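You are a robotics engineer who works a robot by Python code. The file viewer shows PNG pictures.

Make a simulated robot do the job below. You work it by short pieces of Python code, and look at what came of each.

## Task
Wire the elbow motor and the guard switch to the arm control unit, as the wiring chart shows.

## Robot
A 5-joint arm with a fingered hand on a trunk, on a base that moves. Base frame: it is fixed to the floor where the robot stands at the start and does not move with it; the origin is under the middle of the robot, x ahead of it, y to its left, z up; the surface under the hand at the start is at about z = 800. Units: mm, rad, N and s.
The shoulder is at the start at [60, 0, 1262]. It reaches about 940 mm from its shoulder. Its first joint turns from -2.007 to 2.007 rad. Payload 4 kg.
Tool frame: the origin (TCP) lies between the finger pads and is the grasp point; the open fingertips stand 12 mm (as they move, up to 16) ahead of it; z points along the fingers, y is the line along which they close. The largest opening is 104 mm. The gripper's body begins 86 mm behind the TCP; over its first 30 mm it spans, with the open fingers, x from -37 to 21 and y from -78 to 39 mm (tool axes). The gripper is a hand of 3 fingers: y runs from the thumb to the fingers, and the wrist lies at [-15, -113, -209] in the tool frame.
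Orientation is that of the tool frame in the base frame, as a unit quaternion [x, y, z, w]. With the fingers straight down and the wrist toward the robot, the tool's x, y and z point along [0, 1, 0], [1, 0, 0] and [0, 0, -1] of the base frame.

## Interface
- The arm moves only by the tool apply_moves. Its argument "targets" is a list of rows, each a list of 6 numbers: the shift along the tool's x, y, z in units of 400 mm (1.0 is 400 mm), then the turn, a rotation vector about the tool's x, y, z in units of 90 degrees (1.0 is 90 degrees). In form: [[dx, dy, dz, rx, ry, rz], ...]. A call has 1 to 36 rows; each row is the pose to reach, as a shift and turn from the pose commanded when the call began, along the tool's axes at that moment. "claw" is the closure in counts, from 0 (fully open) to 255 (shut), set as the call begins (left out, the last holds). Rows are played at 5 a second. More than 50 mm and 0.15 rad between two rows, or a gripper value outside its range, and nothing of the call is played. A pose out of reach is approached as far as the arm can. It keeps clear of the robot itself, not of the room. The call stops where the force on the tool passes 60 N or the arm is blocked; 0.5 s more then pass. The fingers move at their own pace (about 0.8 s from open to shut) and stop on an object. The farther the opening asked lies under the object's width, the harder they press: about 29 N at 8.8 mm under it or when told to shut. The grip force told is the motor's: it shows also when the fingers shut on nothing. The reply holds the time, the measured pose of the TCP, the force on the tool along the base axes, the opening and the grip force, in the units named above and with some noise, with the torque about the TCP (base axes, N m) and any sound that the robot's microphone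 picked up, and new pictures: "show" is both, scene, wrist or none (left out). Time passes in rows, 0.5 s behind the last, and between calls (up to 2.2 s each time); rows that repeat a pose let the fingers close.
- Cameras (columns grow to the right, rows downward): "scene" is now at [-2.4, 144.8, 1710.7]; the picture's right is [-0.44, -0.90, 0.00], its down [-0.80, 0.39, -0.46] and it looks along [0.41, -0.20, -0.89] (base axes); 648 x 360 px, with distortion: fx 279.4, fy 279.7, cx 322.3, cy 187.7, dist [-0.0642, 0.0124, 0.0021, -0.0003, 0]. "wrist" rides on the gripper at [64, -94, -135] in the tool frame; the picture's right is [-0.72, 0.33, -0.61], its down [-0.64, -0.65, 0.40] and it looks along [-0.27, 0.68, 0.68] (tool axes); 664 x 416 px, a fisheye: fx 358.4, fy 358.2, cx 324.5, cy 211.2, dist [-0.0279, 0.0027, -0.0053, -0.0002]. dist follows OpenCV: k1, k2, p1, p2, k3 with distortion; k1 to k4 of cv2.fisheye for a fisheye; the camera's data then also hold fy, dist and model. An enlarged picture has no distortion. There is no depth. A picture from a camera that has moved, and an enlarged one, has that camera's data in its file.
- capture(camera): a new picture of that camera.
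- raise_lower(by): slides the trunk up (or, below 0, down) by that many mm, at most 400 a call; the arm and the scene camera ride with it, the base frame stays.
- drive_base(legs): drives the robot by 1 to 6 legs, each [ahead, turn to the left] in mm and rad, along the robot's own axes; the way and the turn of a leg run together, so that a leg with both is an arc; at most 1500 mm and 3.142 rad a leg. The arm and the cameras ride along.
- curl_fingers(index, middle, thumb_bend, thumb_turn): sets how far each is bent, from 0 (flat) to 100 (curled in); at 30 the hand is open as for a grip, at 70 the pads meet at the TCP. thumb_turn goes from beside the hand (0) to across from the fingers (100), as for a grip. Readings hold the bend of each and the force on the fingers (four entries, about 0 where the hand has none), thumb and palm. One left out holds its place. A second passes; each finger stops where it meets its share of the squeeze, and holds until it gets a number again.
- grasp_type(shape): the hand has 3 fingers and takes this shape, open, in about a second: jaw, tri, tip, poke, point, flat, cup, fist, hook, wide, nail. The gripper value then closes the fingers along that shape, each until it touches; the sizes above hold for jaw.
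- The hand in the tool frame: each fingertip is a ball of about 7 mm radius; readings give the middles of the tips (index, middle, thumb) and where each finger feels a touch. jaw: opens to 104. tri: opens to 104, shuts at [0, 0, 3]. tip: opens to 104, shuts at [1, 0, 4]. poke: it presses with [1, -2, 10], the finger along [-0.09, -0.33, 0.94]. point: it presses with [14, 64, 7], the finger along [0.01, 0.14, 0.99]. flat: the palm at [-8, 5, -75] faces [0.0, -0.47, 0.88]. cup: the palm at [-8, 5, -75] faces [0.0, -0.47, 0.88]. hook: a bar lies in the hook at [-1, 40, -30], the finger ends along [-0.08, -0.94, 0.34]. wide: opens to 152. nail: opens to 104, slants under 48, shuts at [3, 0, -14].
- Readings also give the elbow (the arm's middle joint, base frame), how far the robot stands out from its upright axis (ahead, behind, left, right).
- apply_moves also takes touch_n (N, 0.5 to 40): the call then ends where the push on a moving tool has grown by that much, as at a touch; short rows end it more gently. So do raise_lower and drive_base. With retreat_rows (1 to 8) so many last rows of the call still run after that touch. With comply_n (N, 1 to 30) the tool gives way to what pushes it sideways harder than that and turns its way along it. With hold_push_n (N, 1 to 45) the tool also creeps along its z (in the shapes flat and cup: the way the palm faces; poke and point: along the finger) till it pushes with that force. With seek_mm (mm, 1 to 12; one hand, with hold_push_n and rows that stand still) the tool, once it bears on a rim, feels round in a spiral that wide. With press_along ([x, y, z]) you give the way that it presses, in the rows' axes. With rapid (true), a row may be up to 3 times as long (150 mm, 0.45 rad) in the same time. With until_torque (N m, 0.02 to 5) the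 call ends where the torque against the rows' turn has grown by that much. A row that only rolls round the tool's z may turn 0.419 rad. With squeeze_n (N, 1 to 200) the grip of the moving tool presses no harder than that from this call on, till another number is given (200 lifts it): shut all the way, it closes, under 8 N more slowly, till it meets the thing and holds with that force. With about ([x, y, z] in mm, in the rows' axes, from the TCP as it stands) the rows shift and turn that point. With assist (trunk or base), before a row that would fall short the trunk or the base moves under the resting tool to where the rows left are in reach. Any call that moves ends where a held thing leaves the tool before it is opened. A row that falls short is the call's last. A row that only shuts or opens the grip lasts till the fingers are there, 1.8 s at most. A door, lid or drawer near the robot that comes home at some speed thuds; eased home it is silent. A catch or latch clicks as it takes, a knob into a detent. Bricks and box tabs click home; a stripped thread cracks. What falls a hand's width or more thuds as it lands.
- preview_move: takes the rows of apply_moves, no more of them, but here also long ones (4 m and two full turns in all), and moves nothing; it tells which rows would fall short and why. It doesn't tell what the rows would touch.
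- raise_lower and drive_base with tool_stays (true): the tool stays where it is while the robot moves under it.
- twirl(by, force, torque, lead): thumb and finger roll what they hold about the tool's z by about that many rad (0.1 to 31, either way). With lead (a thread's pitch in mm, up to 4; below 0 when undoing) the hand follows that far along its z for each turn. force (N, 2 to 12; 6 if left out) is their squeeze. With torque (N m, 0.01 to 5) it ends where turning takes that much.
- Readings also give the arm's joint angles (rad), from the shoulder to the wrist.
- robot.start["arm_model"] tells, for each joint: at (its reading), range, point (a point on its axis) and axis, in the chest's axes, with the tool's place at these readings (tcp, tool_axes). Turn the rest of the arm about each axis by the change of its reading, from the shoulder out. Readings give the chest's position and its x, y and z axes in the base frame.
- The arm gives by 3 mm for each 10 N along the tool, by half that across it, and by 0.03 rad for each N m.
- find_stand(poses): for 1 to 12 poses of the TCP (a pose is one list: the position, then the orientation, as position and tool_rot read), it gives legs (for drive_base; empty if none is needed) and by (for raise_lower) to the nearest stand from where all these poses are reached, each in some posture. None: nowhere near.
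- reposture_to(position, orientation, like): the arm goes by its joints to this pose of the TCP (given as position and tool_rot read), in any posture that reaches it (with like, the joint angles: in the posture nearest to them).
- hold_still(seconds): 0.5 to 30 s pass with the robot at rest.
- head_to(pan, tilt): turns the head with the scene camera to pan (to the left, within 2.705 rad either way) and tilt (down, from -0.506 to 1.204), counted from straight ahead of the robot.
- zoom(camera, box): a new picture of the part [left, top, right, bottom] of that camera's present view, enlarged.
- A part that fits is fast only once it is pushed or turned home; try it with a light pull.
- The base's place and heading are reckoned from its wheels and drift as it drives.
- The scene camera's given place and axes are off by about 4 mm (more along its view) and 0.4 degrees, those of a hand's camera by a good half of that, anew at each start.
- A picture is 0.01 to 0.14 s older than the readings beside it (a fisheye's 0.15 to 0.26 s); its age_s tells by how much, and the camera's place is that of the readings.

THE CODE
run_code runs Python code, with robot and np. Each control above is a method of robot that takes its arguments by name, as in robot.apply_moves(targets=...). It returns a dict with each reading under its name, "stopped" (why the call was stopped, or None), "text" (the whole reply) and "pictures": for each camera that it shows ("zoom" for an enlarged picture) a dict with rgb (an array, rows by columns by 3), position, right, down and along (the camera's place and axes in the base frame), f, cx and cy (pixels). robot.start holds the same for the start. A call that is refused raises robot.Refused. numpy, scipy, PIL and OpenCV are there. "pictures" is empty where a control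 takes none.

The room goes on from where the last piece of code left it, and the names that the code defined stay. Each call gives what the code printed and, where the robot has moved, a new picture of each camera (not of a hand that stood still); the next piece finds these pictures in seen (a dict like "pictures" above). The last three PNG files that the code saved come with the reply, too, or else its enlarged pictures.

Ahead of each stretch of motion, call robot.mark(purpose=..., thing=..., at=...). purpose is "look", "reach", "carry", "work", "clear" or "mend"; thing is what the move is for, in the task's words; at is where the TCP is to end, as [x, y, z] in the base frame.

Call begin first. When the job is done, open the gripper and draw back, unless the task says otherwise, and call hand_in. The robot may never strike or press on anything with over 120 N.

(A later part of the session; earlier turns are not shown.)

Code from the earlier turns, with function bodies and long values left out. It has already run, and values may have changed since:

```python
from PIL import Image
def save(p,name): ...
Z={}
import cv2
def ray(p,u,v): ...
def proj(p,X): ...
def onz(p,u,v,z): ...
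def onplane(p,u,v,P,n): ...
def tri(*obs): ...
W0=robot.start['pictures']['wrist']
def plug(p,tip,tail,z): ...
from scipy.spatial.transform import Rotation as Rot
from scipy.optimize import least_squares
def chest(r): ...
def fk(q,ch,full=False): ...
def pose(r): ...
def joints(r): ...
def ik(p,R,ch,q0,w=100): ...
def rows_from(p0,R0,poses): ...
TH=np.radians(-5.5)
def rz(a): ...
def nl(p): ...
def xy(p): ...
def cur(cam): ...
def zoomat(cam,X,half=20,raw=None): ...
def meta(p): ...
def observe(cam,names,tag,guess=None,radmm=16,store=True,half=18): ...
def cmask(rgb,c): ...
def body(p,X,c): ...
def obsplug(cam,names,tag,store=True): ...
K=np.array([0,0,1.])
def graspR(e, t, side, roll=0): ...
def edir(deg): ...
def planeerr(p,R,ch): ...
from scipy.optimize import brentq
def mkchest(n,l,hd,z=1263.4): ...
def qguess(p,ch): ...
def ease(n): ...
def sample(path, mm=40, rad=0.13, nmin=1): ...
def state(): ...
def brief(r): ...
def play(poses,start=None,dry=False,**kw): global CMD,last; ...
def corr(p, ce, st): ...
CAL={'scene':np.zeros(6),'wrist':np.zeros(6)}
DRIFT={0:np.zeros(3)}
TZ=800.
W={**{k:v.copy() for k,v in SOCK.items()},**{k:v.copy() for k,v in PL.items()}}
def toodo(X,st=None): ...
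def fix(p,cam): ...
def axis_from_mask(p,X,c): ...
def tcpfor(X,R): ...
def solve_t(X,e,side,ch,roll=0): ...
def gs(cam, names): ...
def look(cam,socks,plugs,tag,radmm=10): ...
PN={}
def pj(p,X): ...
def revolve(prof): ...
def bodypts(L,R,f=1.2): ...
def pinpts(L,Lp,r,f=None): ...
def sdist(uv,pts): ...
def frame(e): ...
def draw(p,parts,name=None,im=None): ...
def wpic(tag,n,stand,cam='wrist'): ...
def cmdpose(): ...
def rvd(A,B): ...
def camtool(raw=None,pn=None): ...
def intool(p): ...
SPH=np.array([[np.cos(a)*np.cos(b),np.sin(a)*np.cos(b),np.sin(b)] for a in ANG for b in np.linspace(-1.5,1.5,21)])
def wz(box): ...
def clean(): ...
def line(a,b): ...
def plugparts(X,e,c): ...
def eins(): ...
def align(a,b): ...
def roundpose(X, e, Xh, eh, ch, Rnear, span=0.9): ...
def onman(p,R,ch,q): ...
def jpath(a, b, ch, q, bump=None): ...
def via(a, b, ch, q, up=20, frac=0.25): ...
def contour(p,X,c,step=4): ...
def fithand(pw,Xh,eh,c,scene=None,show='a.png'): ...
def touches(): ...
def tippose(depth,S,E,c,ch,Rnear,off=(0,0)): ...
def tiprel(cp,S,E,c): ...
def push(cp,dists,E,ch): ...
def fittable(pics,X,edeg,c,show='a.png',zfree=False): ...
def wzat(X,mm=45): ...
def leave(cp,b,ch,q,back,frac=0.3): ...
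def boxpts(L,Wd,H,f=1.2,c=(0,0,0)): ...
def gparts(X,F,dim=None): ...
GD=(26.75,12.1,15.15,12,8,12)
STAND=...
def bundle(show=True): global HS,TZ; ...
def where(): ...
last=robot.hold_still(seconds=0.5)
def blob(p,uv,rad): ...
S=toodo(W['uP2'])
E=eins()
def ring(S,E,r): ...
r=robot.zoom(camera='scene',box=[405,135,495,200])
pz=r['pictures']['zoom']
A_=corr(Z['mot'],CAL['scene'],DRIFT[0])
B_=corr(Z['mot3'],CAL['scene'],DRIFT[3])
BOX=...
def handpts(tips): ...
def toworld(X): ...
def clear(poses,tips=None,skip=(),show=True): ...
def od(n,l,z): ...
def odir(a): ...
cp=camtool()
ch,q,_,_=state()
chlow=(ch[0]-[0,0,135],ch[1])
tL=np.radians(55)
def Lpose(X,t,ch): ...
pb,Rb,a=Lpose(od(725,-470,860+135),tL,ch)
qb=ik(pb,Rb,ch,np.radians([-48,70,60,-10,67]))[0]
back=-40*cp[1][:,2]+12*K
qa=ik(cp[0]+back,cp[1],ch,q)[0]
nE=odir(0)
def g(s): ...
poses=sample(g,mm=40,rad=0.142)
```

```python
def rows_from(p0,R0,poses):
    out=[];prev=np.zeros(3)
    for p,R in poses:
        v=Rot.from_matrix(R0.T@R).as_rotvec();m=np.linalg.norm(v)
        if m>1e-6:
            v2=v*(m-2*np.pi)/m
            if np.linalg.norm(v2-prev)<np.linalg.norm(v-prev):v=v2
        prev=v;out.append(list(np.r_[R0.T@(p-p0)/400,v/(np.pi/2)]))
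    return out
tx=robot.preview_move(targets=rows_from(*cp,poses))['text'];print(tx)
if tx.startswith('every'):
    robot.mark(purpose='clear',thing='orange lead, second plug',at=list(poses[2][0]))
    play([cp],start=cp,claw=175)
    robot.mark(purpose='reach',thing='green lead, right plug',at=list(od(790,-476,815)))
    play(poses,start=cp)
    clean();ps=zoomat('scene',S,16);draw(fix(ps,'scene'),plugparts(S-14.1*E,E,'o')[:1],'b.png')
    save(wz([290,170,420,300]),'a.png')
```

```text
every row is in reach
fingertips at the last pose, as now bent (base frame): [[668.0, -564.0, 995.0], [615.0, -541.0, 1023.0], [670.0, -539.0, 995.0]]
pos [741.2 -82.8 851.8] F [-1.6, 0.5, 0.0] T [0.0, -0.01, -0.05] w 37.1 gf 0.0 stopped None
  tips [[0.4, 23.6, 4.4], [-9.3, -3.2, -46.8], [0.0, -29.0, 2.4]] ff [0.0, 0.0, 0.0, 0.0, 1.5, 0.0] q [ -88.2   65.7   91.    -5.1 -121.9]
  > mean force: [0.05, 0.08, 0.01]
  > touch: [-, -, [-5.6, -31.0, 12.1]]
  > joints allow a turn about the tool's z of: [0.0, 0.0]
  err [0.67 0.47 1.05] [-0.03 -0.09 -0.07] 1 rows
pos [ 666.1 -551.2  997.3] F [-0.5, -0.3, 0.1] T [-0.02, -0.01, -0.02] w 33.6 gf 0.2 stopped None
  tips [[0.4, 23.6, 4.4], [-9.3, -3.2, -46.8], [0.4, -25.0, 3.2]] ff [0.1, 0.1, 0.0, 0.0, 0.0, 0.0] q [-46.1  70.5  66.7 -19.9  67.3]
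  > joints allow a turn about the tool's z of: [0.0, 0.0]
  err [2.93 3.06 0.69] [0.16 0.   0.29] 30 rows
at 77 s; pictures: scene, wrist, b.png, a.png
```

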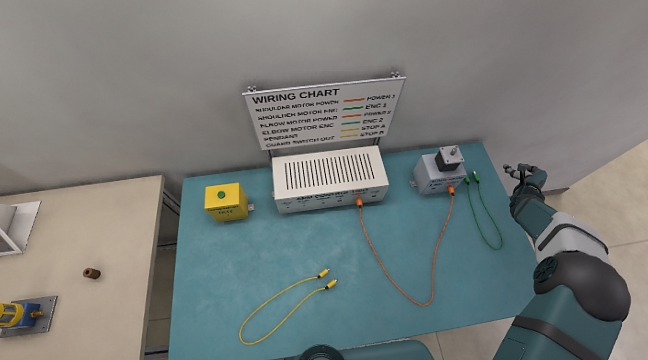

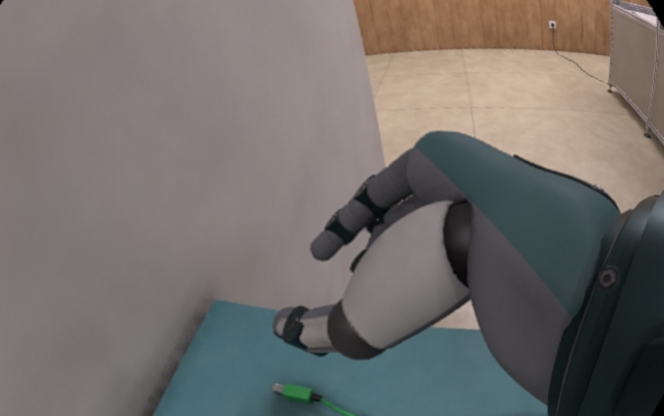

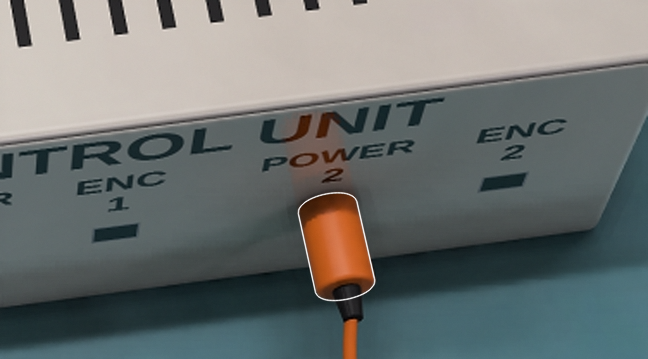

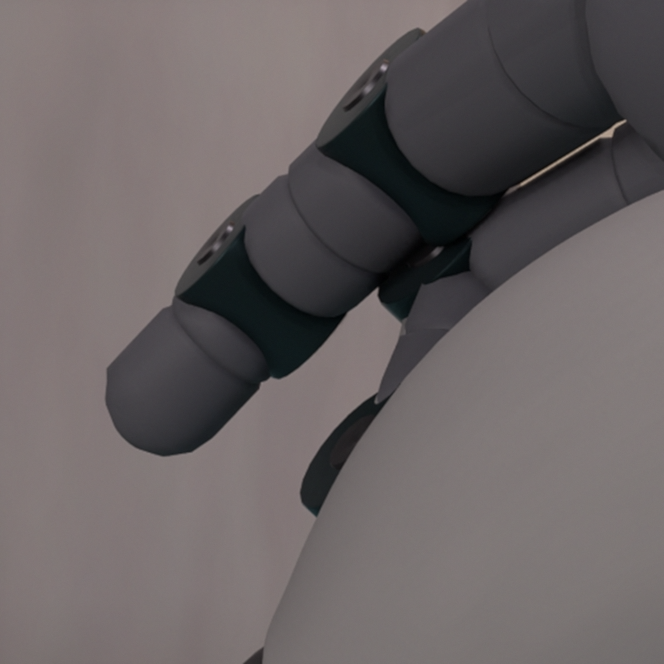

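```python
pt=intool(wz([290,170,420,300]));XA=np.array([1.,0,0])
for n,uv,x in [('idx PIP cheek',(367,86),9),('idx DIP cheek',(215,243),8),('mid PIP cheek',(422,256),-1),('mid DIP cheek',(352,440),-1),('mid DIP rim',(301,485),-1),('mid PIP rim',(378,292),-1)]:
    print(n,onplane(pt,*uv,[x,0,0],XA))
robot.mark(purpose='reach',thing='green lead, right plug',at=list(pb-[0,0,135]))
last=robot.raise_lower(by=-135);brief(last);print(last['chest position'],last['stands out'])
last=robot.hold_still(seconds=0.5)
```

```text
idx PIP cheek [  9.    42.45 -30.72]
idx DIP cheek [  8.    31.43 -10.27]
mid PIP cheek [ -1.    23.59 -35.02]
mid DIP cheek [ -1.     0.78 -33.79]
mid DIP rim [ -1.    -2.18 -28.37]
mid PIP rim [ -1.    21.51 -29.73]
pos [ 664.8 -551.8  861.2] F [-0.2, 0.0, 0.4] T [-0.01, 0.01, -0.03] w 33.6 gf 0.0 stopped None
  tips [[0.4, 23.6, 4.4], [-9.3, -3.2, -46.8], [0.4, -25.0, 3.2]] ff [0.0, 0.1, 0.1, 0.1, 0.0, 0.0] q [-46.1  70.5  66.7 -19.8  67.2]
[152.9, 126.9, 1127.2] [642.0, 286.0, 626.0, 326.0]
at 80 s; pictures: scene, wrist, 326_zoom.png
```

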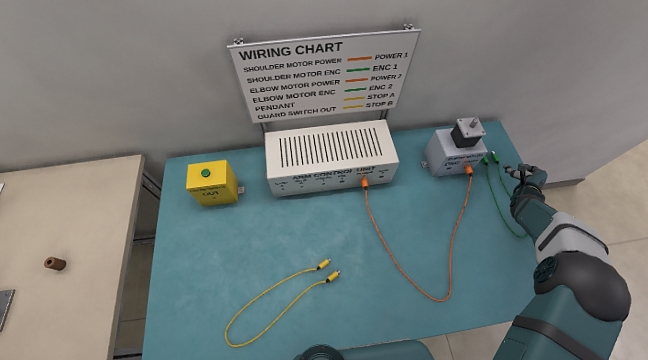

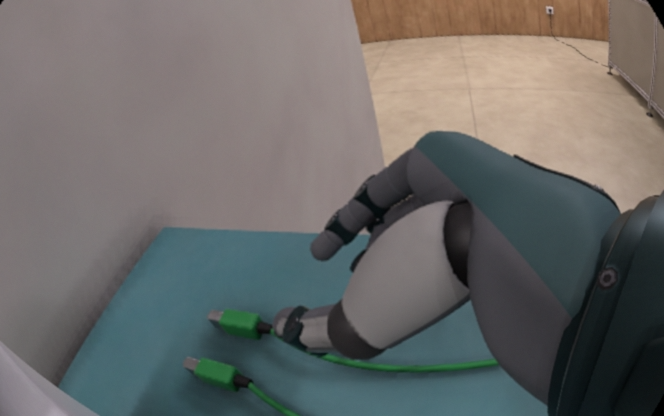

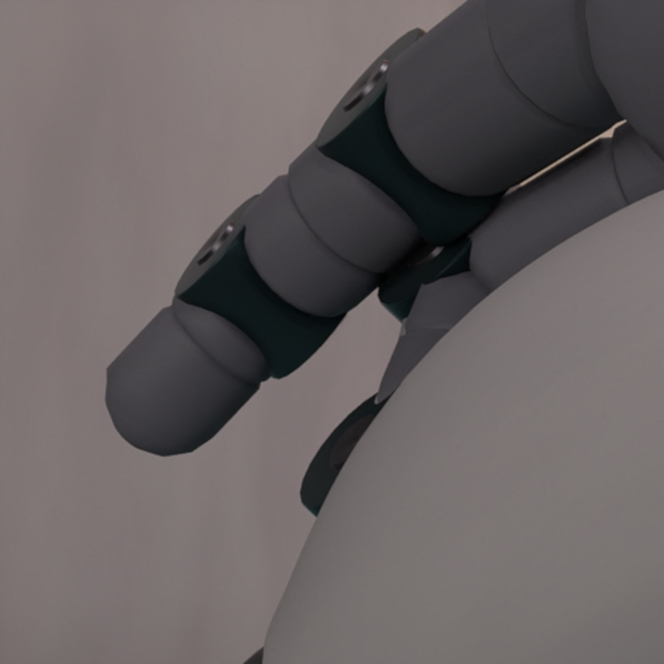

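```python
def fitgreen(pics,X,edeg,flat,show='a.png',zs=0.7):
    dim=(GD[0],GD[2],GD[1],GD[3],GD[5],GD[4]) if flat else GD
    B=boxpts(*dim[:3]);C=[contour(p,X,'g',3) for p in pics]
    def raw(x): 
        P=B@frame(edir(x[2])).T+np.r_[x[:2],TZ+dim[2]/2+x[3]]
        return np.concatenate([sdist(pj(p,P),cw)/s for p,(cw,s) in zip(pics,C)])
    X0=onz(pics[0],*C[0][0].mean(0),TZ+dim[2]/2)
    s0=min((least_squares(lambda x:np.r_[raw(x),x[3]*10],np.r_[X0[:2],edeg+k,0],loss='soft_l1',f_scale=0.3) for k in(-15,0,15)),key=lambda z:z.cost)
    def f(x): d=raw(x);return np.r_[np.sign(d)*np.sqrt(np.log1p((d/0.2)**2))*0.4,x[3]/zs]
    s=least_squares(f,s0.x);Xc=np.r_[s.x[:2],TZ+dim[2]/2+s.x[3]]
    if show:Image.fromarray(np.hstack([cv2.resize(draw(p,gparts(Xc,frame(edir(s.x[2])),dim)),None,fx=664/p['rgb'].shape[0],fy=664/p['rgb'].shape[0])[:664] for p in pics])).save(show)
    print('green',Xc,'n,l',nl(toworld(Xc)[0]),'dir',s.x[2].round(2),'rel',(s.x[2]+5.5+DRIFT[STAND][2]).round(2),'cost',s.cost.round(1),'of',len(s.fun));return Xc,s.x[2]
clean();look('scene',['gOUT','uA','uB','uP1','uE1','uE2','mENC'],[],'s3c',radmm=8);clean()
look('wrist',[],['g1','g2'],'s3c');bundle();clean()
G2,D2=fitgreen([wzat(toodo(W['g2']),32)],toodo(W['g2']),-6.5,False)
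G1,D1=fitgreen([wzat(toodo(W['g1']),32)],toodo(W['g1']),-6.5,False,show='b.png')
print(toodo(W['g2']),toodo(W['g1']))
```

```text
gOUT [328.1 177.5] off mm [0.2 0.3] area mm2 18.3 1.0
uA [323.8 179.9] off mm [0.1 0.1] area mm2 17.9 1.0
uB [320.6 176.2] off mm [0.1 0.2] area mm2 17.3 1.0
uP1 [319.8 178.2] off mm [0.  0.2] area mm2 22.1 1.0
uE1 [323.6 185.5] off mm [0.1 0.2] area mm2 58.4 0.96
uE2 [326.9 176.3] off mm [-0.1  0.3] area mm2 60.0 0.96
mENC [320.  182.8] off mm [-0.1  0.4] area mm2 67.5 0.96
g1 [379.4 356.9] [ 735.42 -516.19  807.67] rect mm [35.74 21.53]
g2 [372.4 288.1] [ 731.09 -555.45  807.8 ] rect mm [32.94 20.08]
cal {'scene': array([ 0.8 , -3.66,  1.61,  0.31, -0.01, -0.11]), 'wrist': array([ 0.17, -0.25,  0.64, -0.09, -0.08,  0.25])}
table 799.74 hs 49.82 [0.89 0.45] drift [-7.83 -5.83  2.  ] s3c [ 0.02 -0.11  0.01  0.01  0.01  0.  ]
rms 0.15 []
unit normal -5.441573270538129
green [ 730.68 -555.28  808.51] n,l [ 789.7  -461.66  808.51] dir -6.34 rel 1.16 cost 3.6 of 218
green [ 735.06 -516.12  808.68] n,l [ 788.93 -422.27  808.68] dir -6.57 rel 0.93 cost 6.3 of 201
[ 731.84 -556.32  807.31] [ 736.44 -516.8   807.31]
at 80 s; pictures: a.png, b.png
```

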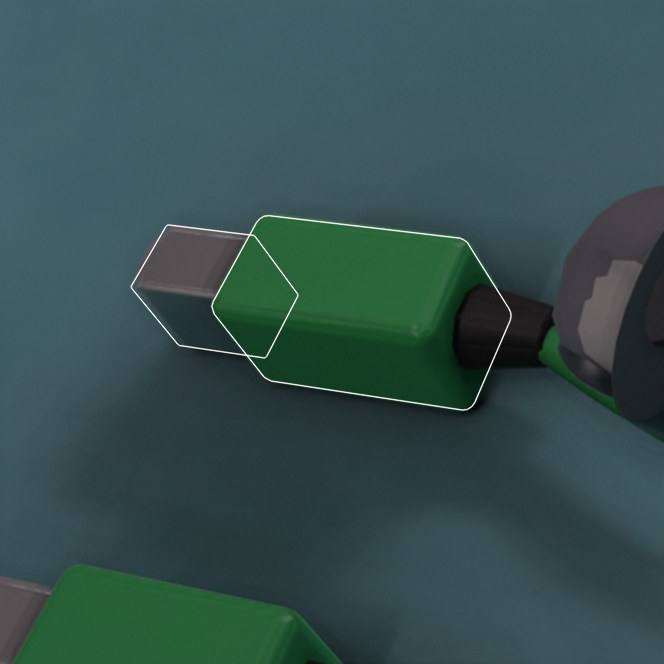

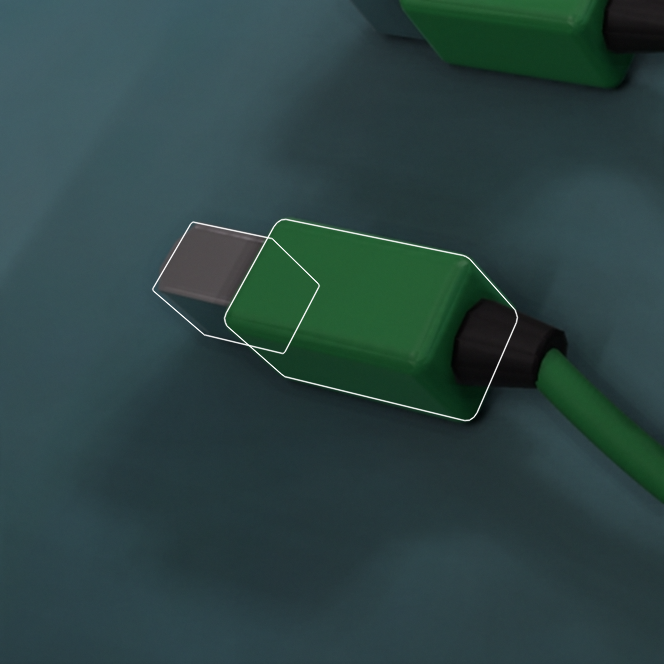

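```python
clean();p=wz([262,285,352,375]);pt=intool(p);tips=np.array(last['fingertips'])
im=draw(pt,[tips[2]+7*SPH],'a.png');PTH=pt
Image.fromarray(cv2.resize(W0['rgb'][330:416,230:350],None,fx=6,fy=6,interpolation=cv2.INTER_CUBIC)).save('b.png')
ps=zoomat('scene',camtool()[0],22);draw(fix(ps,'scene'),[camtool()[0]+camtool()[1]@tips[k]+7*SPH for k in(0,2)],'c.png');
```

```text
at 80 s; pictures: a.png, b.png, c.png
```

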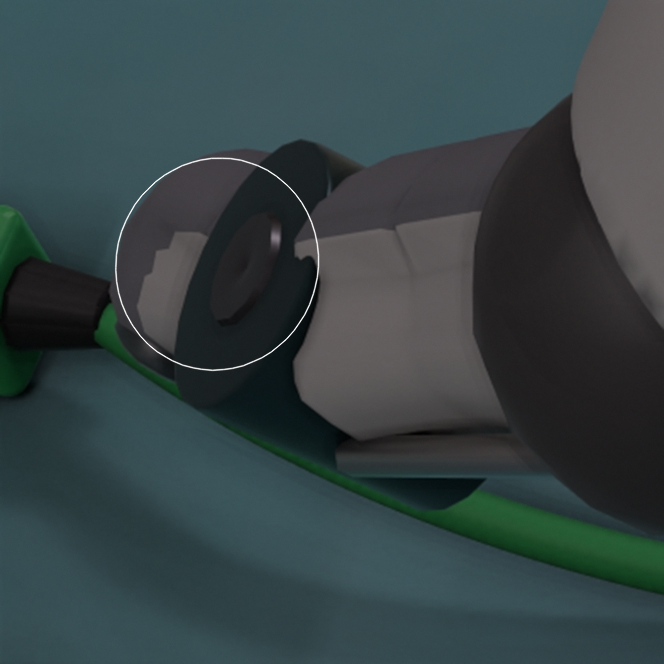

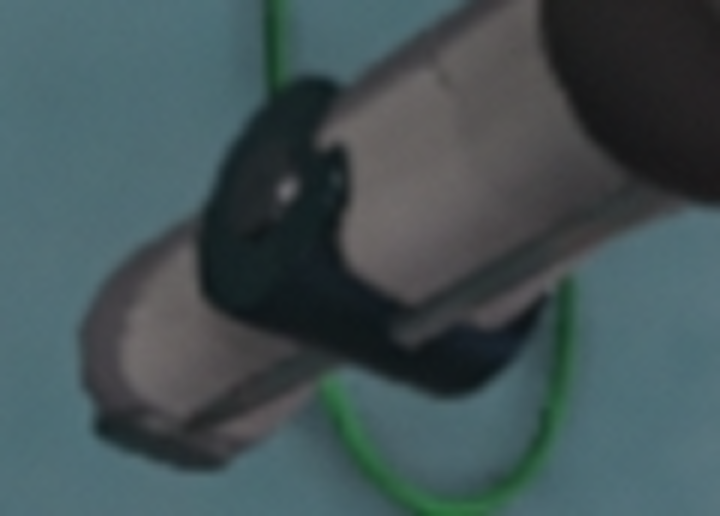

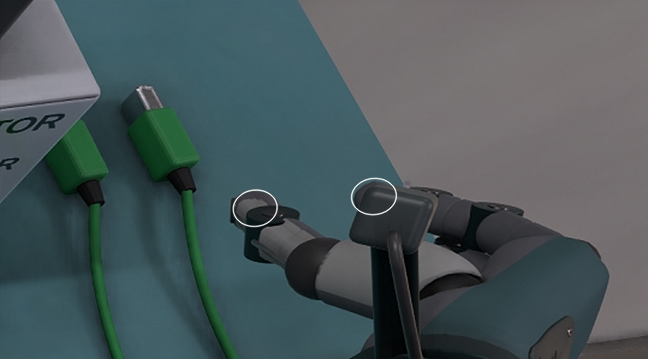

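```python
for x in (7,8.5,10):
    print(x,'cheek',onplane(PTH,246,267,[x,0,0],XA),'rim',[onplane(PTH,*uv,[x,0,0],XA)[1:] for uv in [(305,140),(200,408),(176,340),(328,170)]],'far rim',onplane(PTH,440,510,[-x,0,0],XA)[1:])
w0=intool(W0)
for x in (7,8.5,10):print(x,'open cheek',onplane(w0,230+268/6,330+200/6,[x,0,0],XA),'far',onplane(w0,230+455/6,330+395/6,[-x,0,0],XA),'near',onplane(w0,230+235/6,330+320/6,[x,0,0],XA))
```

```text
7 cheek [  7.   -33.37 -15.31] rim [array([-24.34, -15.74]), array([-42.95, -17.26]), array([-37.4 , -10.39]), array([-27.73, -20.41])] far rim [-42.04 -22.66]
8.5 cheek [  8.5  -34.97 -18.48] rim [array([-26.17, -18.89]), array([-44.29, -20.37]), array([-38.89, -13.69]), array([-29.48, -23.44])] far rim [-40.94 -20.28]
10 cheek [ 10.   -36.57 -21.64] rim [array([-28.01, -22.04]), array([-45.63, -23.48]), array([-40.38, -16.98]), array([-31.23, -26.47])] far rim [-39.85 -17.9 ]
7 open cheek [  7.   -52.02 -15.18] far [ -7.   -59.28 -21.88] near [  7.   -61.01 -18.01]
8.5 open cheek [  8.5  -53.13 -18.34] far [ -8.5  -58.55 -19.48] near [  8.5  -61.88 -21.1 ]
10 open cheek [ 10.   -54.23 -21.51] far [-10.   -57.82 -17.08] near [ 10.   -62.74 -24.19]
at 80 s; pictures: none, as the robot has not moved
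```

```python
ch,q,_,_=state();cp=camtool(pn=PN['s3c']);TT=np.array(last['fingertips'][2])
def Lpt(X,pt,t,ch):
    a=brentq(lambda a:planeerr(X-graspR(odir(a),t,'L')@pt,graspR(odir(a),t,'L'),ch),-40,40);R=graspR(odir(a),t,'L');return X-R@pt,R
def thumbat(G,D,u,h,s=-1.0):
    F=frame(edir(D));X=np.r_[G[:2],TZ]+F@[s,13.55-u,h];return Lpt(X,TT,tL,ch)
G2=np.r_[(G2[:2]+toodo(W['g2'])[:2])/2,TZ+7.57]
f=line(cp,thumbat(G2,D2,-2.5,38,-6))
poses=[f(0.3),f(0.7),f(1)]+[thumbat(G2,D2,-2.5,h) for h in(26,18,14.5,13.3)]
poses=[(p_,onman(p_,R_,ch,q)[0]) for p_,R_ in poses]
endp=thumbat(G2,D2,23,25);print(np.degrees(ik(*endp,ch,q)[0]))
clear(poses+[endp])
robot.mark(purpose='reach',thing='green lead, right plug',at=list(poses[-1][0]))
play(poses,start=cp);last=robot.hold_still(seconds=0.5);brief(last)
cp=camtool();print('thumb rel',(cp[0]+cp[1]@TT-np.r_[G2[:2],TZ])@frame(edir(D2)))
clean();p=wz([225,245,345,365]);G2b,D2b=fitgreen([fix(p,'wrist')],G2,D2,False)
print('thumb rel fit',(cp[0]+cp[1]@TT-G2b+[0,0,7.57])@frame(edir(D2b)))
```

```text
[-47.61  92.81  26.2   -1.76  67.16]
{'motor': (23.1, 6, 10), 'table': (5.4, 6, 0)}
pos [ 724.1 -564.6  815.7] F [0.4, 0.1, -0.8] T [0.03, 0.02, -0.01] w 33.6 gf 0.0 stopped None
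  tips [[0.4, 23.6, 4.4], [-9.3, -3.2, -46.8], [0.4, -25.0, 3.2]] ff [0.1, 0.0, 0.0, 0.0, 0.1, 0.0] q [-48.7  88.   38.   -8.8  67. ]
  > joints allow a turn about the tool's z of: [0.0, 0.0]
  err [-1.94 -0.43  1.15] [-0.08  0.13  0.01] 7 rows
pos [ 724.  -564.7  815.9] F [0.4, -0.2, 0.2] T [0.0, 0.02, 0.06] w 33.6 gf 0.0 stopped None
  tips [[0.4, 23.6, 4.4], [-9.3, -3.2, -46.8], [0.4, -25.0, 3.2]] ff [0.0, 0.1, 0.0, 0.1, 0.1, 0.1] q [-48.7  88.   38.   -8.8  67. ]
  > mean force: [-0.01, -0.13, 0.05]
thumb rel [-1.3  15.56 14.18]
green [ 732.07 -556.62  807.91] n,l [ 791.25 -462.81  807.91] dir -6.21 rel 1.29 cost 6.9 of 161
thumb rel fit [-2.15 16.29 13.59]
at 82 s; pictures: scene, wrist, a.png
```

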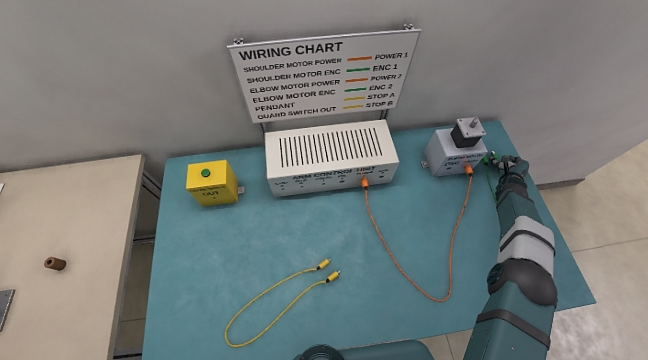

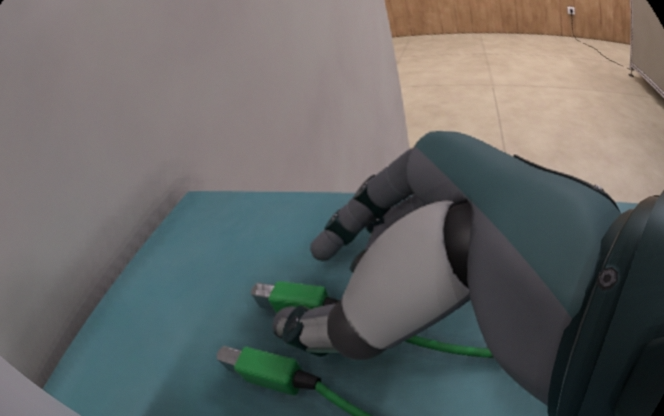

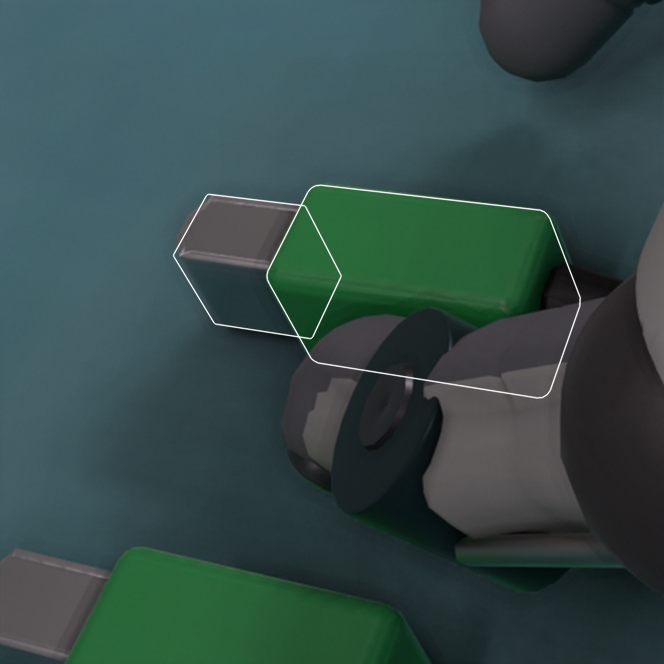

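```python
ch,q,_,_=state();Gm=(G2+G2b)/2;Gm=G2b*0.7+G2*0.3
PATH=[(0,13.3),(3,15.5),(6,17.7),(9,19.6),(12,21),(15.5,22),(19,23),(22.5,25)]
poses=[thumbat(Gm,D2b,u,h) for u,h in PATH]
robot.mark(purpose='work',thing='green lead, right plug: tip it onto its wide side to match the socket',at=list(poses[-1][0]))
play(poses,start=cp);last=robot.hold_still(seconds=0.5)
clean();p=wz([225,235,345,355]);save(p,'b.png')
```

```text
pos [ 722.6 -589.   824.6] F [-0.3, 0.8, 0.6] T [0.0, -0.02, 0.04] w 33.6 gf 0.1 stopped None
  tips [[0.4, 23.6, 4.4], [-9.3, -3.2, -46.8], [0.4, -25.0, 3.2]] ff [0.1, 0.0, 0.0, 0.0, 0.2, 0.0] q [-47.6  93.4  25.   -1.   67.2]
  > joints allow a turn about the tool's z of: [0.0, 0.0]
  err [-0.75  0.47 -1.65] [ 0.2   0.16 -0.08] 8 rows
at 85 s; pictures: scene, wrist, b.png
```

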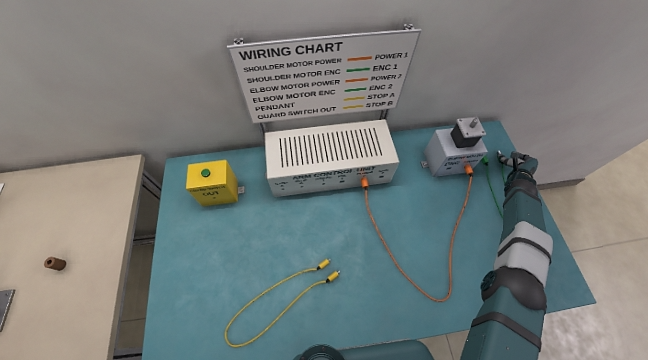

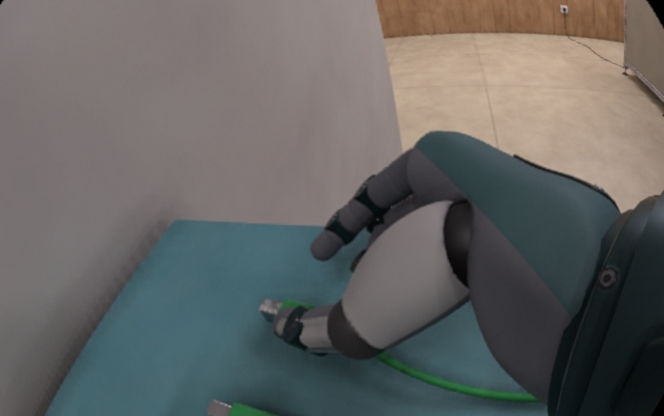

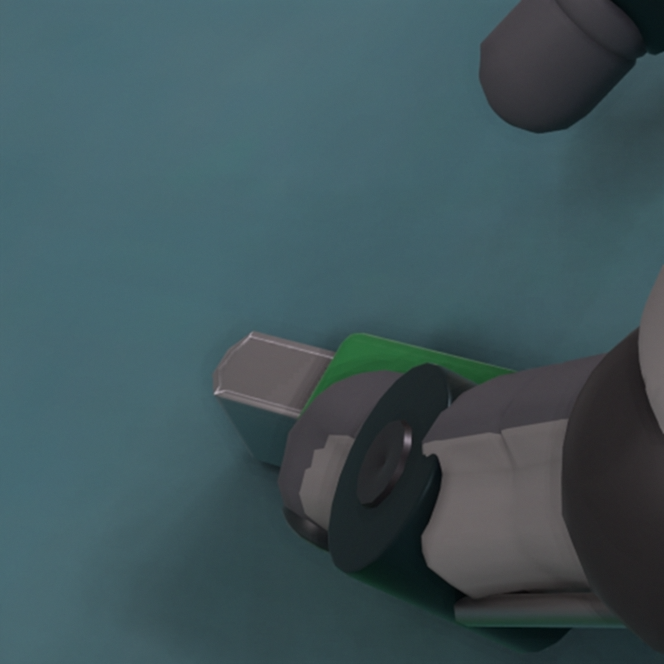

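```python
pf=fix(p,'wrist');cp=camtool()
def gframe(d,roll): return frame(edir(d))@Rot.from_rotvec([np.radians(roll),0,0]).as_matrix()
def rest(roll): r=np.radians(roll);return abs(np.cos(r))*(GD[2]/2-1.2)+abs(np.sin(r))*(GD[1]/2-1.2)+1.2
L2=GD[0]/2
pts=np.array([[L2+11.6,-4,6],[L2+11.6,4,6],[L2+11.6,4,-6]]);uv=np.array([(251,333),(216,392),(263,462)])
for r0 in(0,30,90):
    def f(x): return (pj(pf,pts@gframe(x[2],x[3]).T+[x[0],x[1],TZ+0.4+rest(x[3])])-uv).ravel()
    s=least_squares(f,[730,-578,-8,r0]);print(s.x,s.fun)
x=s.x;Gc=np.array([x[0],x[1],TZ+0.4+rest(x[3])]);clean();draw(pf,gparts(Gc,gframe(x[2],x[3])),'a.png')
print(nl(toworld(Gc)[0]),(cp[0]+cp[1]@TT-np.r_[Gc[:2],TZ])@frame(edir(x[2])))
ps=zoomat('scene',Gc,16);draw(fix(ps,'scene'),gparts(Gc,gframe(x[2],x[3])),'b.png');
```

```text
[ 727.05 -579.47   -6.18    0.59] [ 0.26 -2.78  3.52  3.24 -3.92 -0.57]
[ 727.05 -579.47   -6.18    0.59] [ 0.26 -2.78  3.52  3.24 -3.92 -0.57]
[ 727.05 -579.47   -6.18    0.59] [ 0.26 -2.78  3.52  3.24 -3.92 -0.57]
[ 789.26 -486.12  807.77] [ 0.49 14.71 25.16]
at 85 s; pictures: a.png, b.png
```

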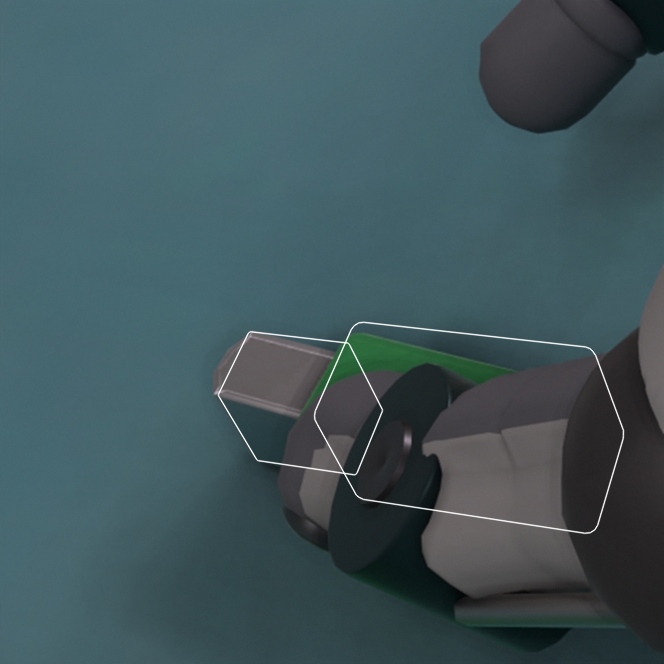

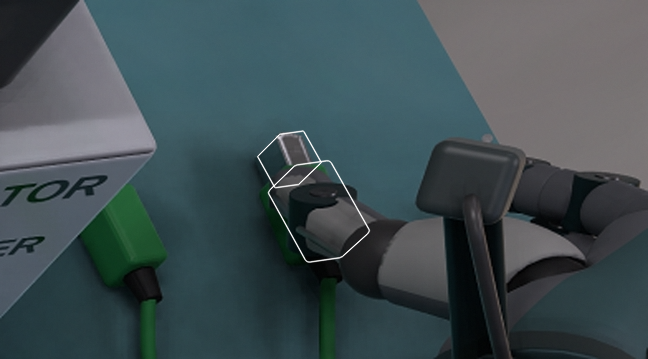

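```python
def dline(P,a,b):
    d=(b-a)/np.linalg.norm(b-a);v=np.atleast_2d(P)-a;return v[:,0]*d[1]-v[:,1]*d[0]
cw,sc=contour(pf,Gc+[0,0,5],'g',3) if False else (None,None)
def f(x):
    F=gframe(x[2],x[3]);X=np.array([x[0],x[1],TZ+0.4+rest(x[3])]);B,Sh=gparts(X,F)
    r=[sdist(pj(pf,B),np.array([(356,334),(375,336),(440,352),(512,371),(340,345)],float))]
    r.append(sdist(pj(pf,Sh),np.array([(251,333),(290,343),(330,352),(216,392),(240,428),(262,461)],float)))
    e_=pj(pf,np.array([[L2,3.8,5.8],[L2+12,3.8,5.8]])@F.T+X);r.append(dline(np.array([(220,393),(298,413)],float),*e_))
    e_=pj(pf,np.array([[L2-.3,-5,7.2],[L2-.3,5,7.2]])@F.T+X);r.append(dline(np.array([(335,353),(303,410)],float),*e_))
    return np.concatenate(r)
s=least_squares(f,[727,-577,-12,0],loss='soft_l1');print(s.x,s.fun)
x=s.x;Gc=np.array([x[0],x[1],TZ+0.4+rest(x[3])]);Dc=x[2];clean();draw(pf,gparts(Gc,gframe(x[2],x[3])),'a.png')
print(nl(toworld(Gc)[0]),Dc+7.5,'thumb',(cp[0]+cp[1]@TT-np.r_[Gc[:2],TZ])@frame(edir(x[2])))
draw(fix(ps,'scene'),gparts(Gc,gframe(x[2],x[3])),'b.png');
```

```text
[ 728.23 -576.72  -13.18    0.9 ] [-0.97  1.08  0.78 -0.8   1.08 -3.08 -3.38 -2.47 -5.63 -7.96  0.29 -0.25 -1.36 -1.22 -0.03]
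[ 790.07 -483.24  807.79] -5.676109251455012 thumb [-1.84 11.71 25.16]
at 85 s; pictures: a.png, b.png
```

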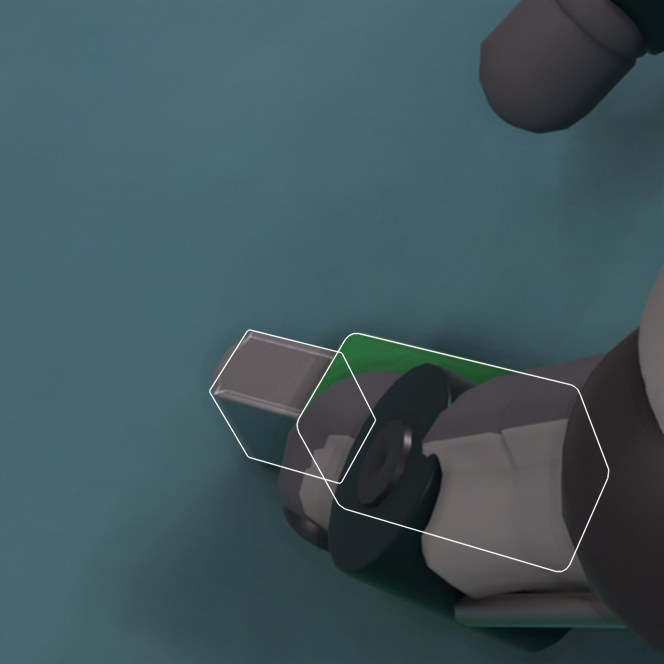

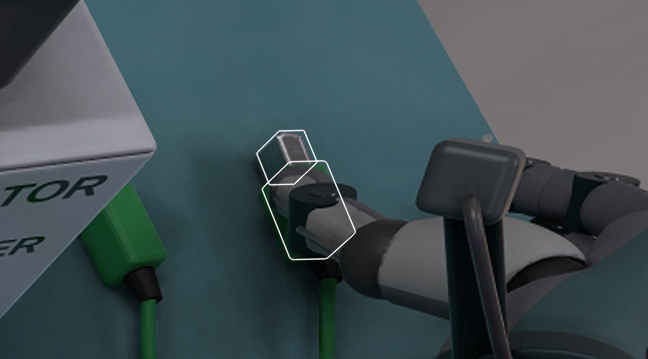

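```python
ch,q,_,_=state();cp=camtool();Fp=frame(edir(Dc))
TT=np.array([0.2,-17.5,3.0])   # thumb tip at an opening of about 19 mm
def thumbon(G,F,lat,h,s=-3.0): return Lpt(np.r_[G[:2],TZ]+F@[s,lat,h],TT,tL,ch)
poses=[(cp[0]+[0,0,4],cp[1])]+[thumbon(Gc,Fp,1.8,h) for h in(30,28.5)]
for p_ in poses:print(np.degrees(ik(*p_,ch,q)[0]))
robot.mark(purpose='mend',thing='green lead, right plug: roll it onto its wide side',at=list(thumbon(Gc,Fp,1.8,24)[0]))
play(poses,start=cp,claw=210)
last=robot.hold_still(seconds=0.5);TT=np.array(last['fingertips'][2]);cp=camtool();print('thumb',TT,(cp[0]+cp[1]@TT-np.r_[Gc[:2],TZ])@Fp)
clean();p=wz([235,240,355,360]);im=draw(fix(p,'wrist'),gparts(Gc,Fp));draw(intool(p),[TT+7.5*SPH],'a.png',im);
```

```text
[-47.61  91.63  27.78  -1.99  67.24]
[-47.42  91.46  28.06  -2.27  67.16]
[-47.42  91.83  27.56  -2.14  67.16]
pos [ 719.2 -592.3  827.9] F [0.1, -2.0, -1.0] T [0.0, -0.01, 0.02] w 20.2 gf 2.3 stopped None
  tips [[0.9, 9.6, 1.7], [-8.9, -3.3, -48.7], [0.4, -9.8, -0.4]] ff [0.0, 0.0, 0.0, 0.0, 0.0, 0.0] q [-47.4  92.7  25.9  -1.3  67.1]
  > joints allow a turn about the tool's z of: [0.0, 0.0]
  err [-1.33 -1.11 -1.9 ] [-0.01  0.07  0.04] 3 rows
thumb [  0.3 -16.4   2.9] [-1.51  0.75 27.89]
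at 86 s; pictures: scene, wrist, a.png
```

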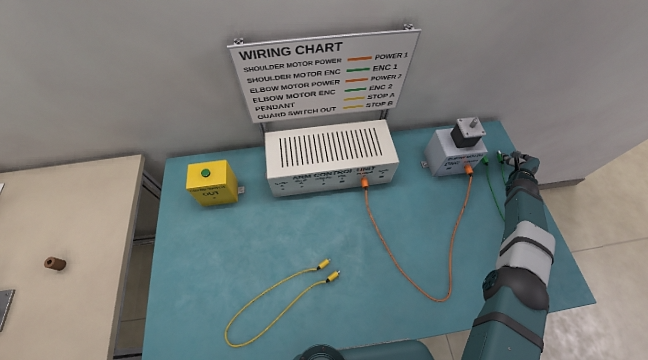

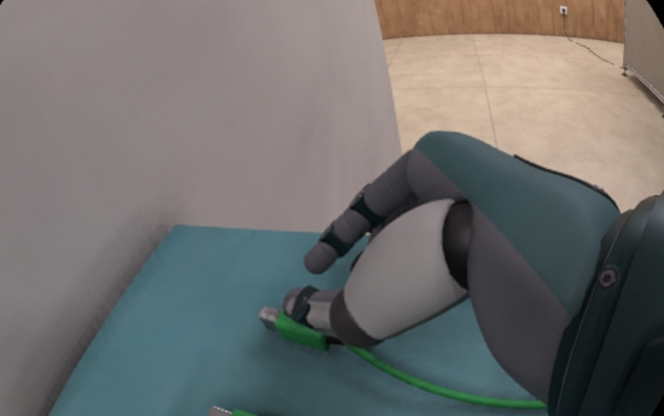

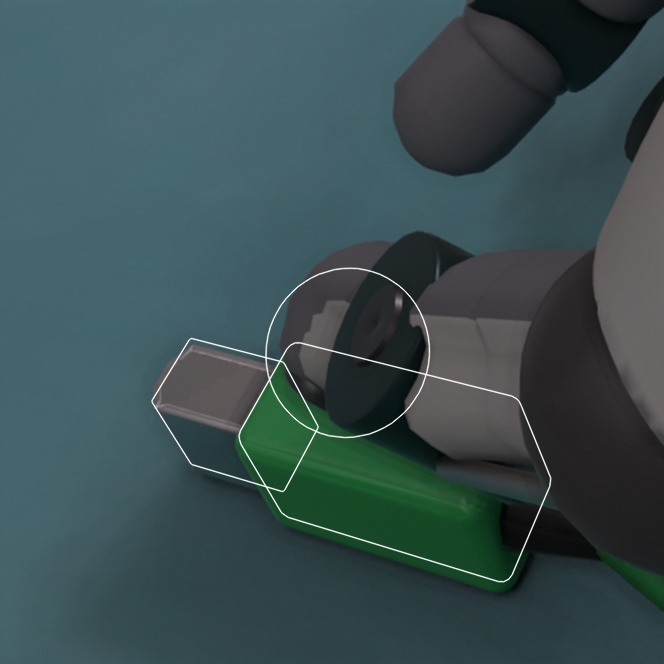

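```python
print(last['text'])
last=robot.hold_still(seconds=0.5);brief(last);TT=np.array(last['fingertips'][2]);cp=camtool()
clean();p=wz([235,240,355,360]);Gc2,Dc2=fitgreen([fix(p,'wrist')],Gc,Dc,False,show=None)
im=draw(fix(p,'wrist'),gparts(Gc2,frame(edir(Dc2))));draw(intool(p),[TT+7.5*SPH,np.array(last['fingertips'][0])+7.5*SPH],'a.png',im)
print('thumb',(cp[0]+cp[1]@TT-Gc2+[0,0,7.57])@frame(edir(Dc2)))
```

```text
time_s: 86.3
position: [719.1, -592.3, 827.6]
tool_rot: [0.885, -0.067, 0.46, 0.035]
ft_force: [-0.4, -0.1, -0.2]
mean force: [-0.01, -0.18, 0.07]
ft_torque: [-0.01, 0.03, -0.03]
grip_width: 17.5
grip_force: 0.1
shape: tip
bend: [63.0, 93.0, 63.0, 100.0]
finger forces: [0.1, 0.0, 0.0, 0.0, 0.1, 0.0]
fingertips: [[-0.4, 16.0, 3.8], [-8.7, -3.8, -46.5], [0.3, -16.4, 2.9]]
joint angles: [-0.827, 1.618, 0.0, 0.452, 0.0, -0.023, 1.171]
elbow: [353.7, -199.0, 1074.6]
trunk travel left (down, up): [-640.0, 350.0]
robot x, y, heading: [153.3, 128.0, -1.72]
stands out: [667.0, 286.0, 686.0, 326.0]
chest position: [153.1, 126.8, 1127.2]
chest axes: [[-0.152, -0.9884, 0.0], [0.9884, -0.152, -0.0003], [0.0002, -0.0001, 1.0]]
head pan, tilt: [1.449, 1.1]
pos [ 719.2 -592.3  827.6] F [0.2, -0.6, -0.8] T [-0.01, -0.01, -0.02] w 18.7 gf 0.0 stopped None
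  tips [[-0.4, 16.0, 3.8], [-8.7, -3.8, -46.5], [0.3, -16.4, 2.9]] ff [0.0, 0.0, 0.0, 0.1, 0.0, 0.0] q [-47.4  92.7  25.9  -1.3  67.1]
  > mean force: [-0.06, -0.15, 0.4]
green [ 728.29 -575.83  807.79] n,l [ 790.02 -482.34  807.79] dir -13.56 rel -6.06 cost 2.4 of 134
thumb [-1.37 -0.14 27.41]
at 87 s; pictures: scene, wrist, a.png
```

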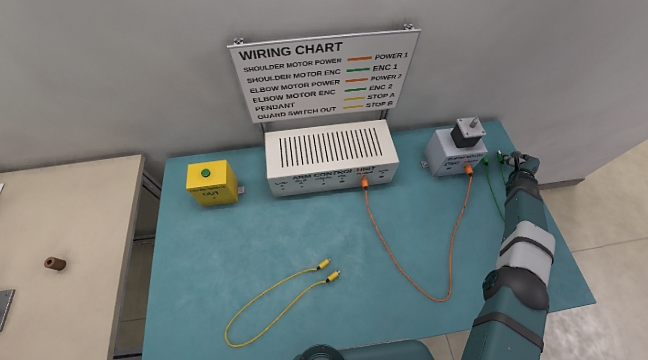

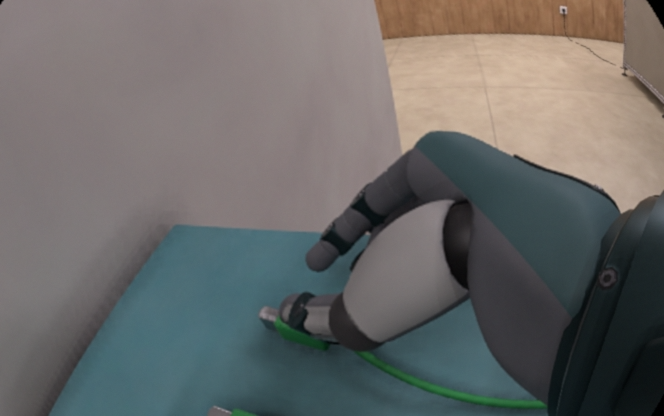

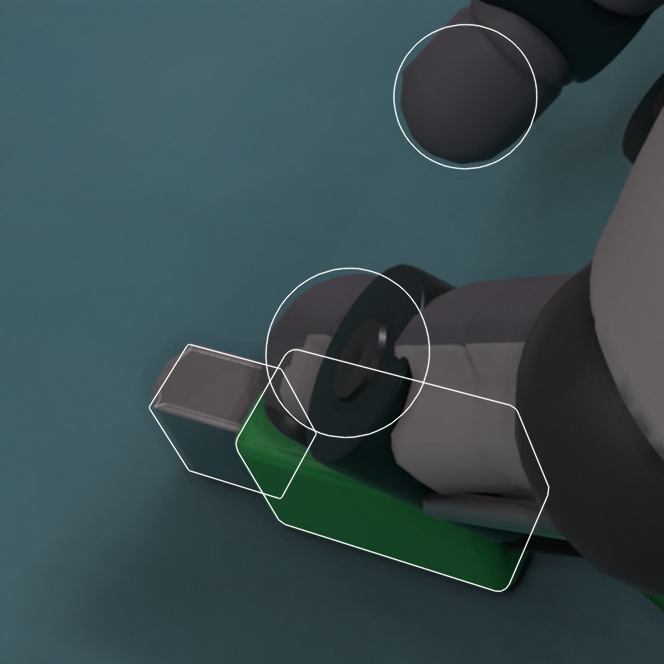

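```python
Gc,Dc=Gc2,Dc2;Fp=frame(edir(Dc));ch,q,_,_=state()
def rel(cp,d): return (cp[0]+Fp@np.array(d,float),cp[1])
poses=[rel(cp,[-1,1.8,-h]) for h in np.arange(1,8.1,0.8)]
play(poses,start=cp,touch_n=2)
cp=camtool();print('thumb',(cp[0]+cp[1]@np.array(last['fingertips'][2])-Gc+[0,0,7.57])@Fp)
last=robot.hold_still(seconds=0.5);brief(last);cp=camtool()
print('thumb',(cp[0]+cp[1]@np.array(last['fingertips'][2])-Gc+[0,0,7.57])@Fp)
clean();p=wz([235,240,355,360]);draw(fix(p,'wrist'),gparts(Gc,Fp),'a.png');
```

```text
pos [ 720.9 -590.6  826.3] F [0.2, -0.5, 1.6] T [-0.02, 0.0, 0.02] w 19.3 gf 0.0 stopped stopped in row 6: the force on the tool changed by as much as was asked; the commanded pose now lies on the row's line, as far along as the tool got
  tips [[-0.4, 16.0, 3.8], [-8.7, -3.8, -46.5], [0.3, -16.4, 2.9]] ff [0.0, 0.0, 0.0, 0.0, 1.0, 0.0] q [-47.5  92.3  27.   -2.   67.2]
  > touch: [-, -, [-5.1, -18.9, 11.5]]
  > joints allow a turn about the tool's z of: [0.0, 0.0]
  > stopped in row 6: the force on the tool changed by as much as was asked; the commanded pose now lies on the row's line, as far along as the tool got
  err [-0.51 -1.11  4.66] [-0.03 -0.11 -0.06] 9 rows
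thumb [-3.42  1.99 26.25]
pos [ 719.8 -588.8  826.7] F [1.6, 0.4, 1.1] T [0.04, -0.01, 0.0] w 19.6 gf 0.1 stopped None
  tips [[-0.4, 16.0, 3.8], [-8.7, -3.8, -46.5], [0.3, -16.4, 2.9]] ff [0.1, 0.0, 0.1, 0.0, 1.5, 0.0] q [-47.4  91.9  27.8  -2.4  67.2]
  > mean force: [0.45, -0.4, 1.09]
  > touch: [-, -, [-6.8, -19.3, 11.5]]
thumb [-4.12  1.61 25.64]
at 89 s; pictures: scene, wrist, a.png
```

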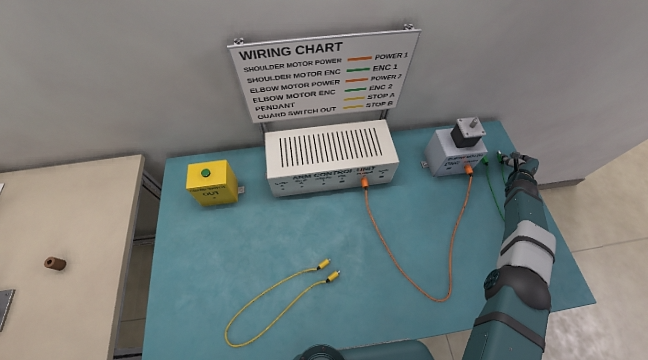

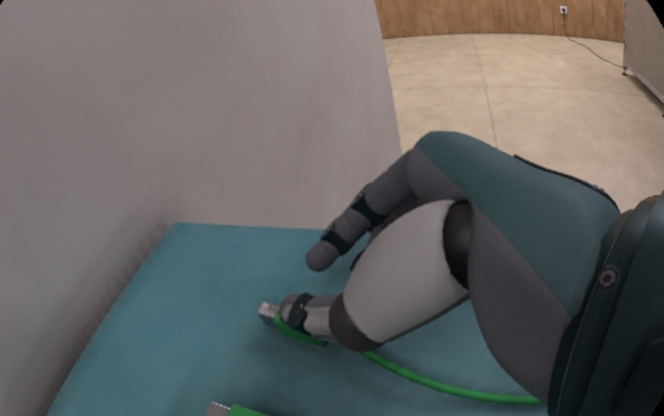

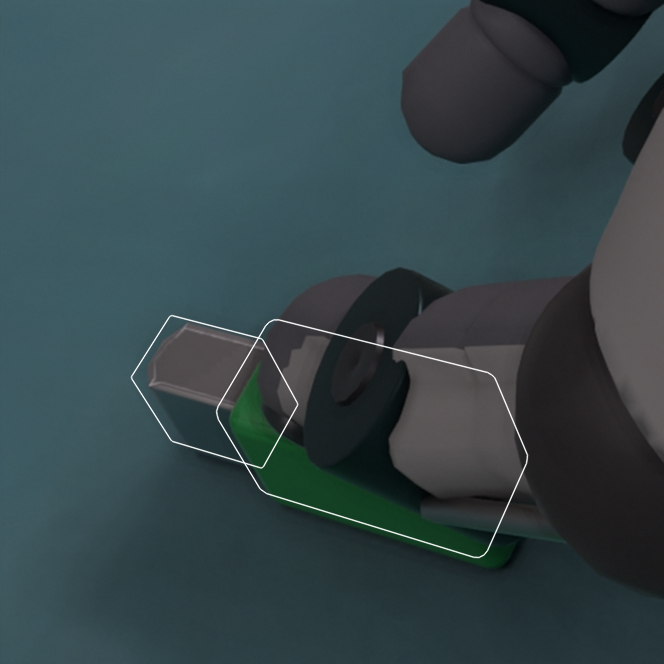

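```python
ch,q,_,_=state()
PATH=[(1.5,-0.7),(3.5,-1.3),(6,-2.0),(8,-2.6),(10.3,-2.8),(12.5,-2.9),(15.5,-3.4),(18,-4.1),(20.5,-4.4),(22,-3)]
poses=[rel(cp,[0,u,h]) for u,h in PATH];poses=[(p_,onman(p_,R_,ch,q)[0]) for p_,R_ in poses]
robot.mark(purpose='mend',thing='green lead, right plug: roll it onto its wide side',at=list(poses[-1][0]))
play(poses,start=cp);last=robot.hold_still(seconds=0.5);brief(last);cp=camtool()
clean();p=wz([235,230,355,350]);save(p,'b.png')
```

```text
pos [ 725.4 -568.9  824.4] F [0.3, 0.8, -0.6] T [0.0, 0.0, 0.01] w 18.8 gf 0.0 stopped None
  tips [[-0.4, 16.0, 3.8], [-8.7, -3.8, -46.5], [0.3, -16.4, 2.9]] ff [0.1, 0.1, 0.0, 0.1, 0.1, 0.1] q [-48.6  87.5  37.5  -7.8  67.8]
  > joints allow a turn about the tool's z of: [0.0, 0.0]
  err [ 0.55 -1.16  0.14] [-0.01 -0.03 -0.07] 10 rows
pos [ 725.5 -568.8  824.4] F [0.4, -0.1, -0.3] T [0.01, 0.01, -0.06] w 18.8 gf 0.0 stopped None
  tips [[-0.4, 16.0, 3.8], [-8.7, -3.8, -46.5], [0.3, -16.4, 2.9]] ff [0.1, 0.0, 0.1, 0.0, 0.0, 0.0] q [-48.6  87.5  37.5  -7.7  67.8]
  > mean force: [0.02, 0.4, 0.52]
at 92 s; pictures: scene, wrist, b.png
```

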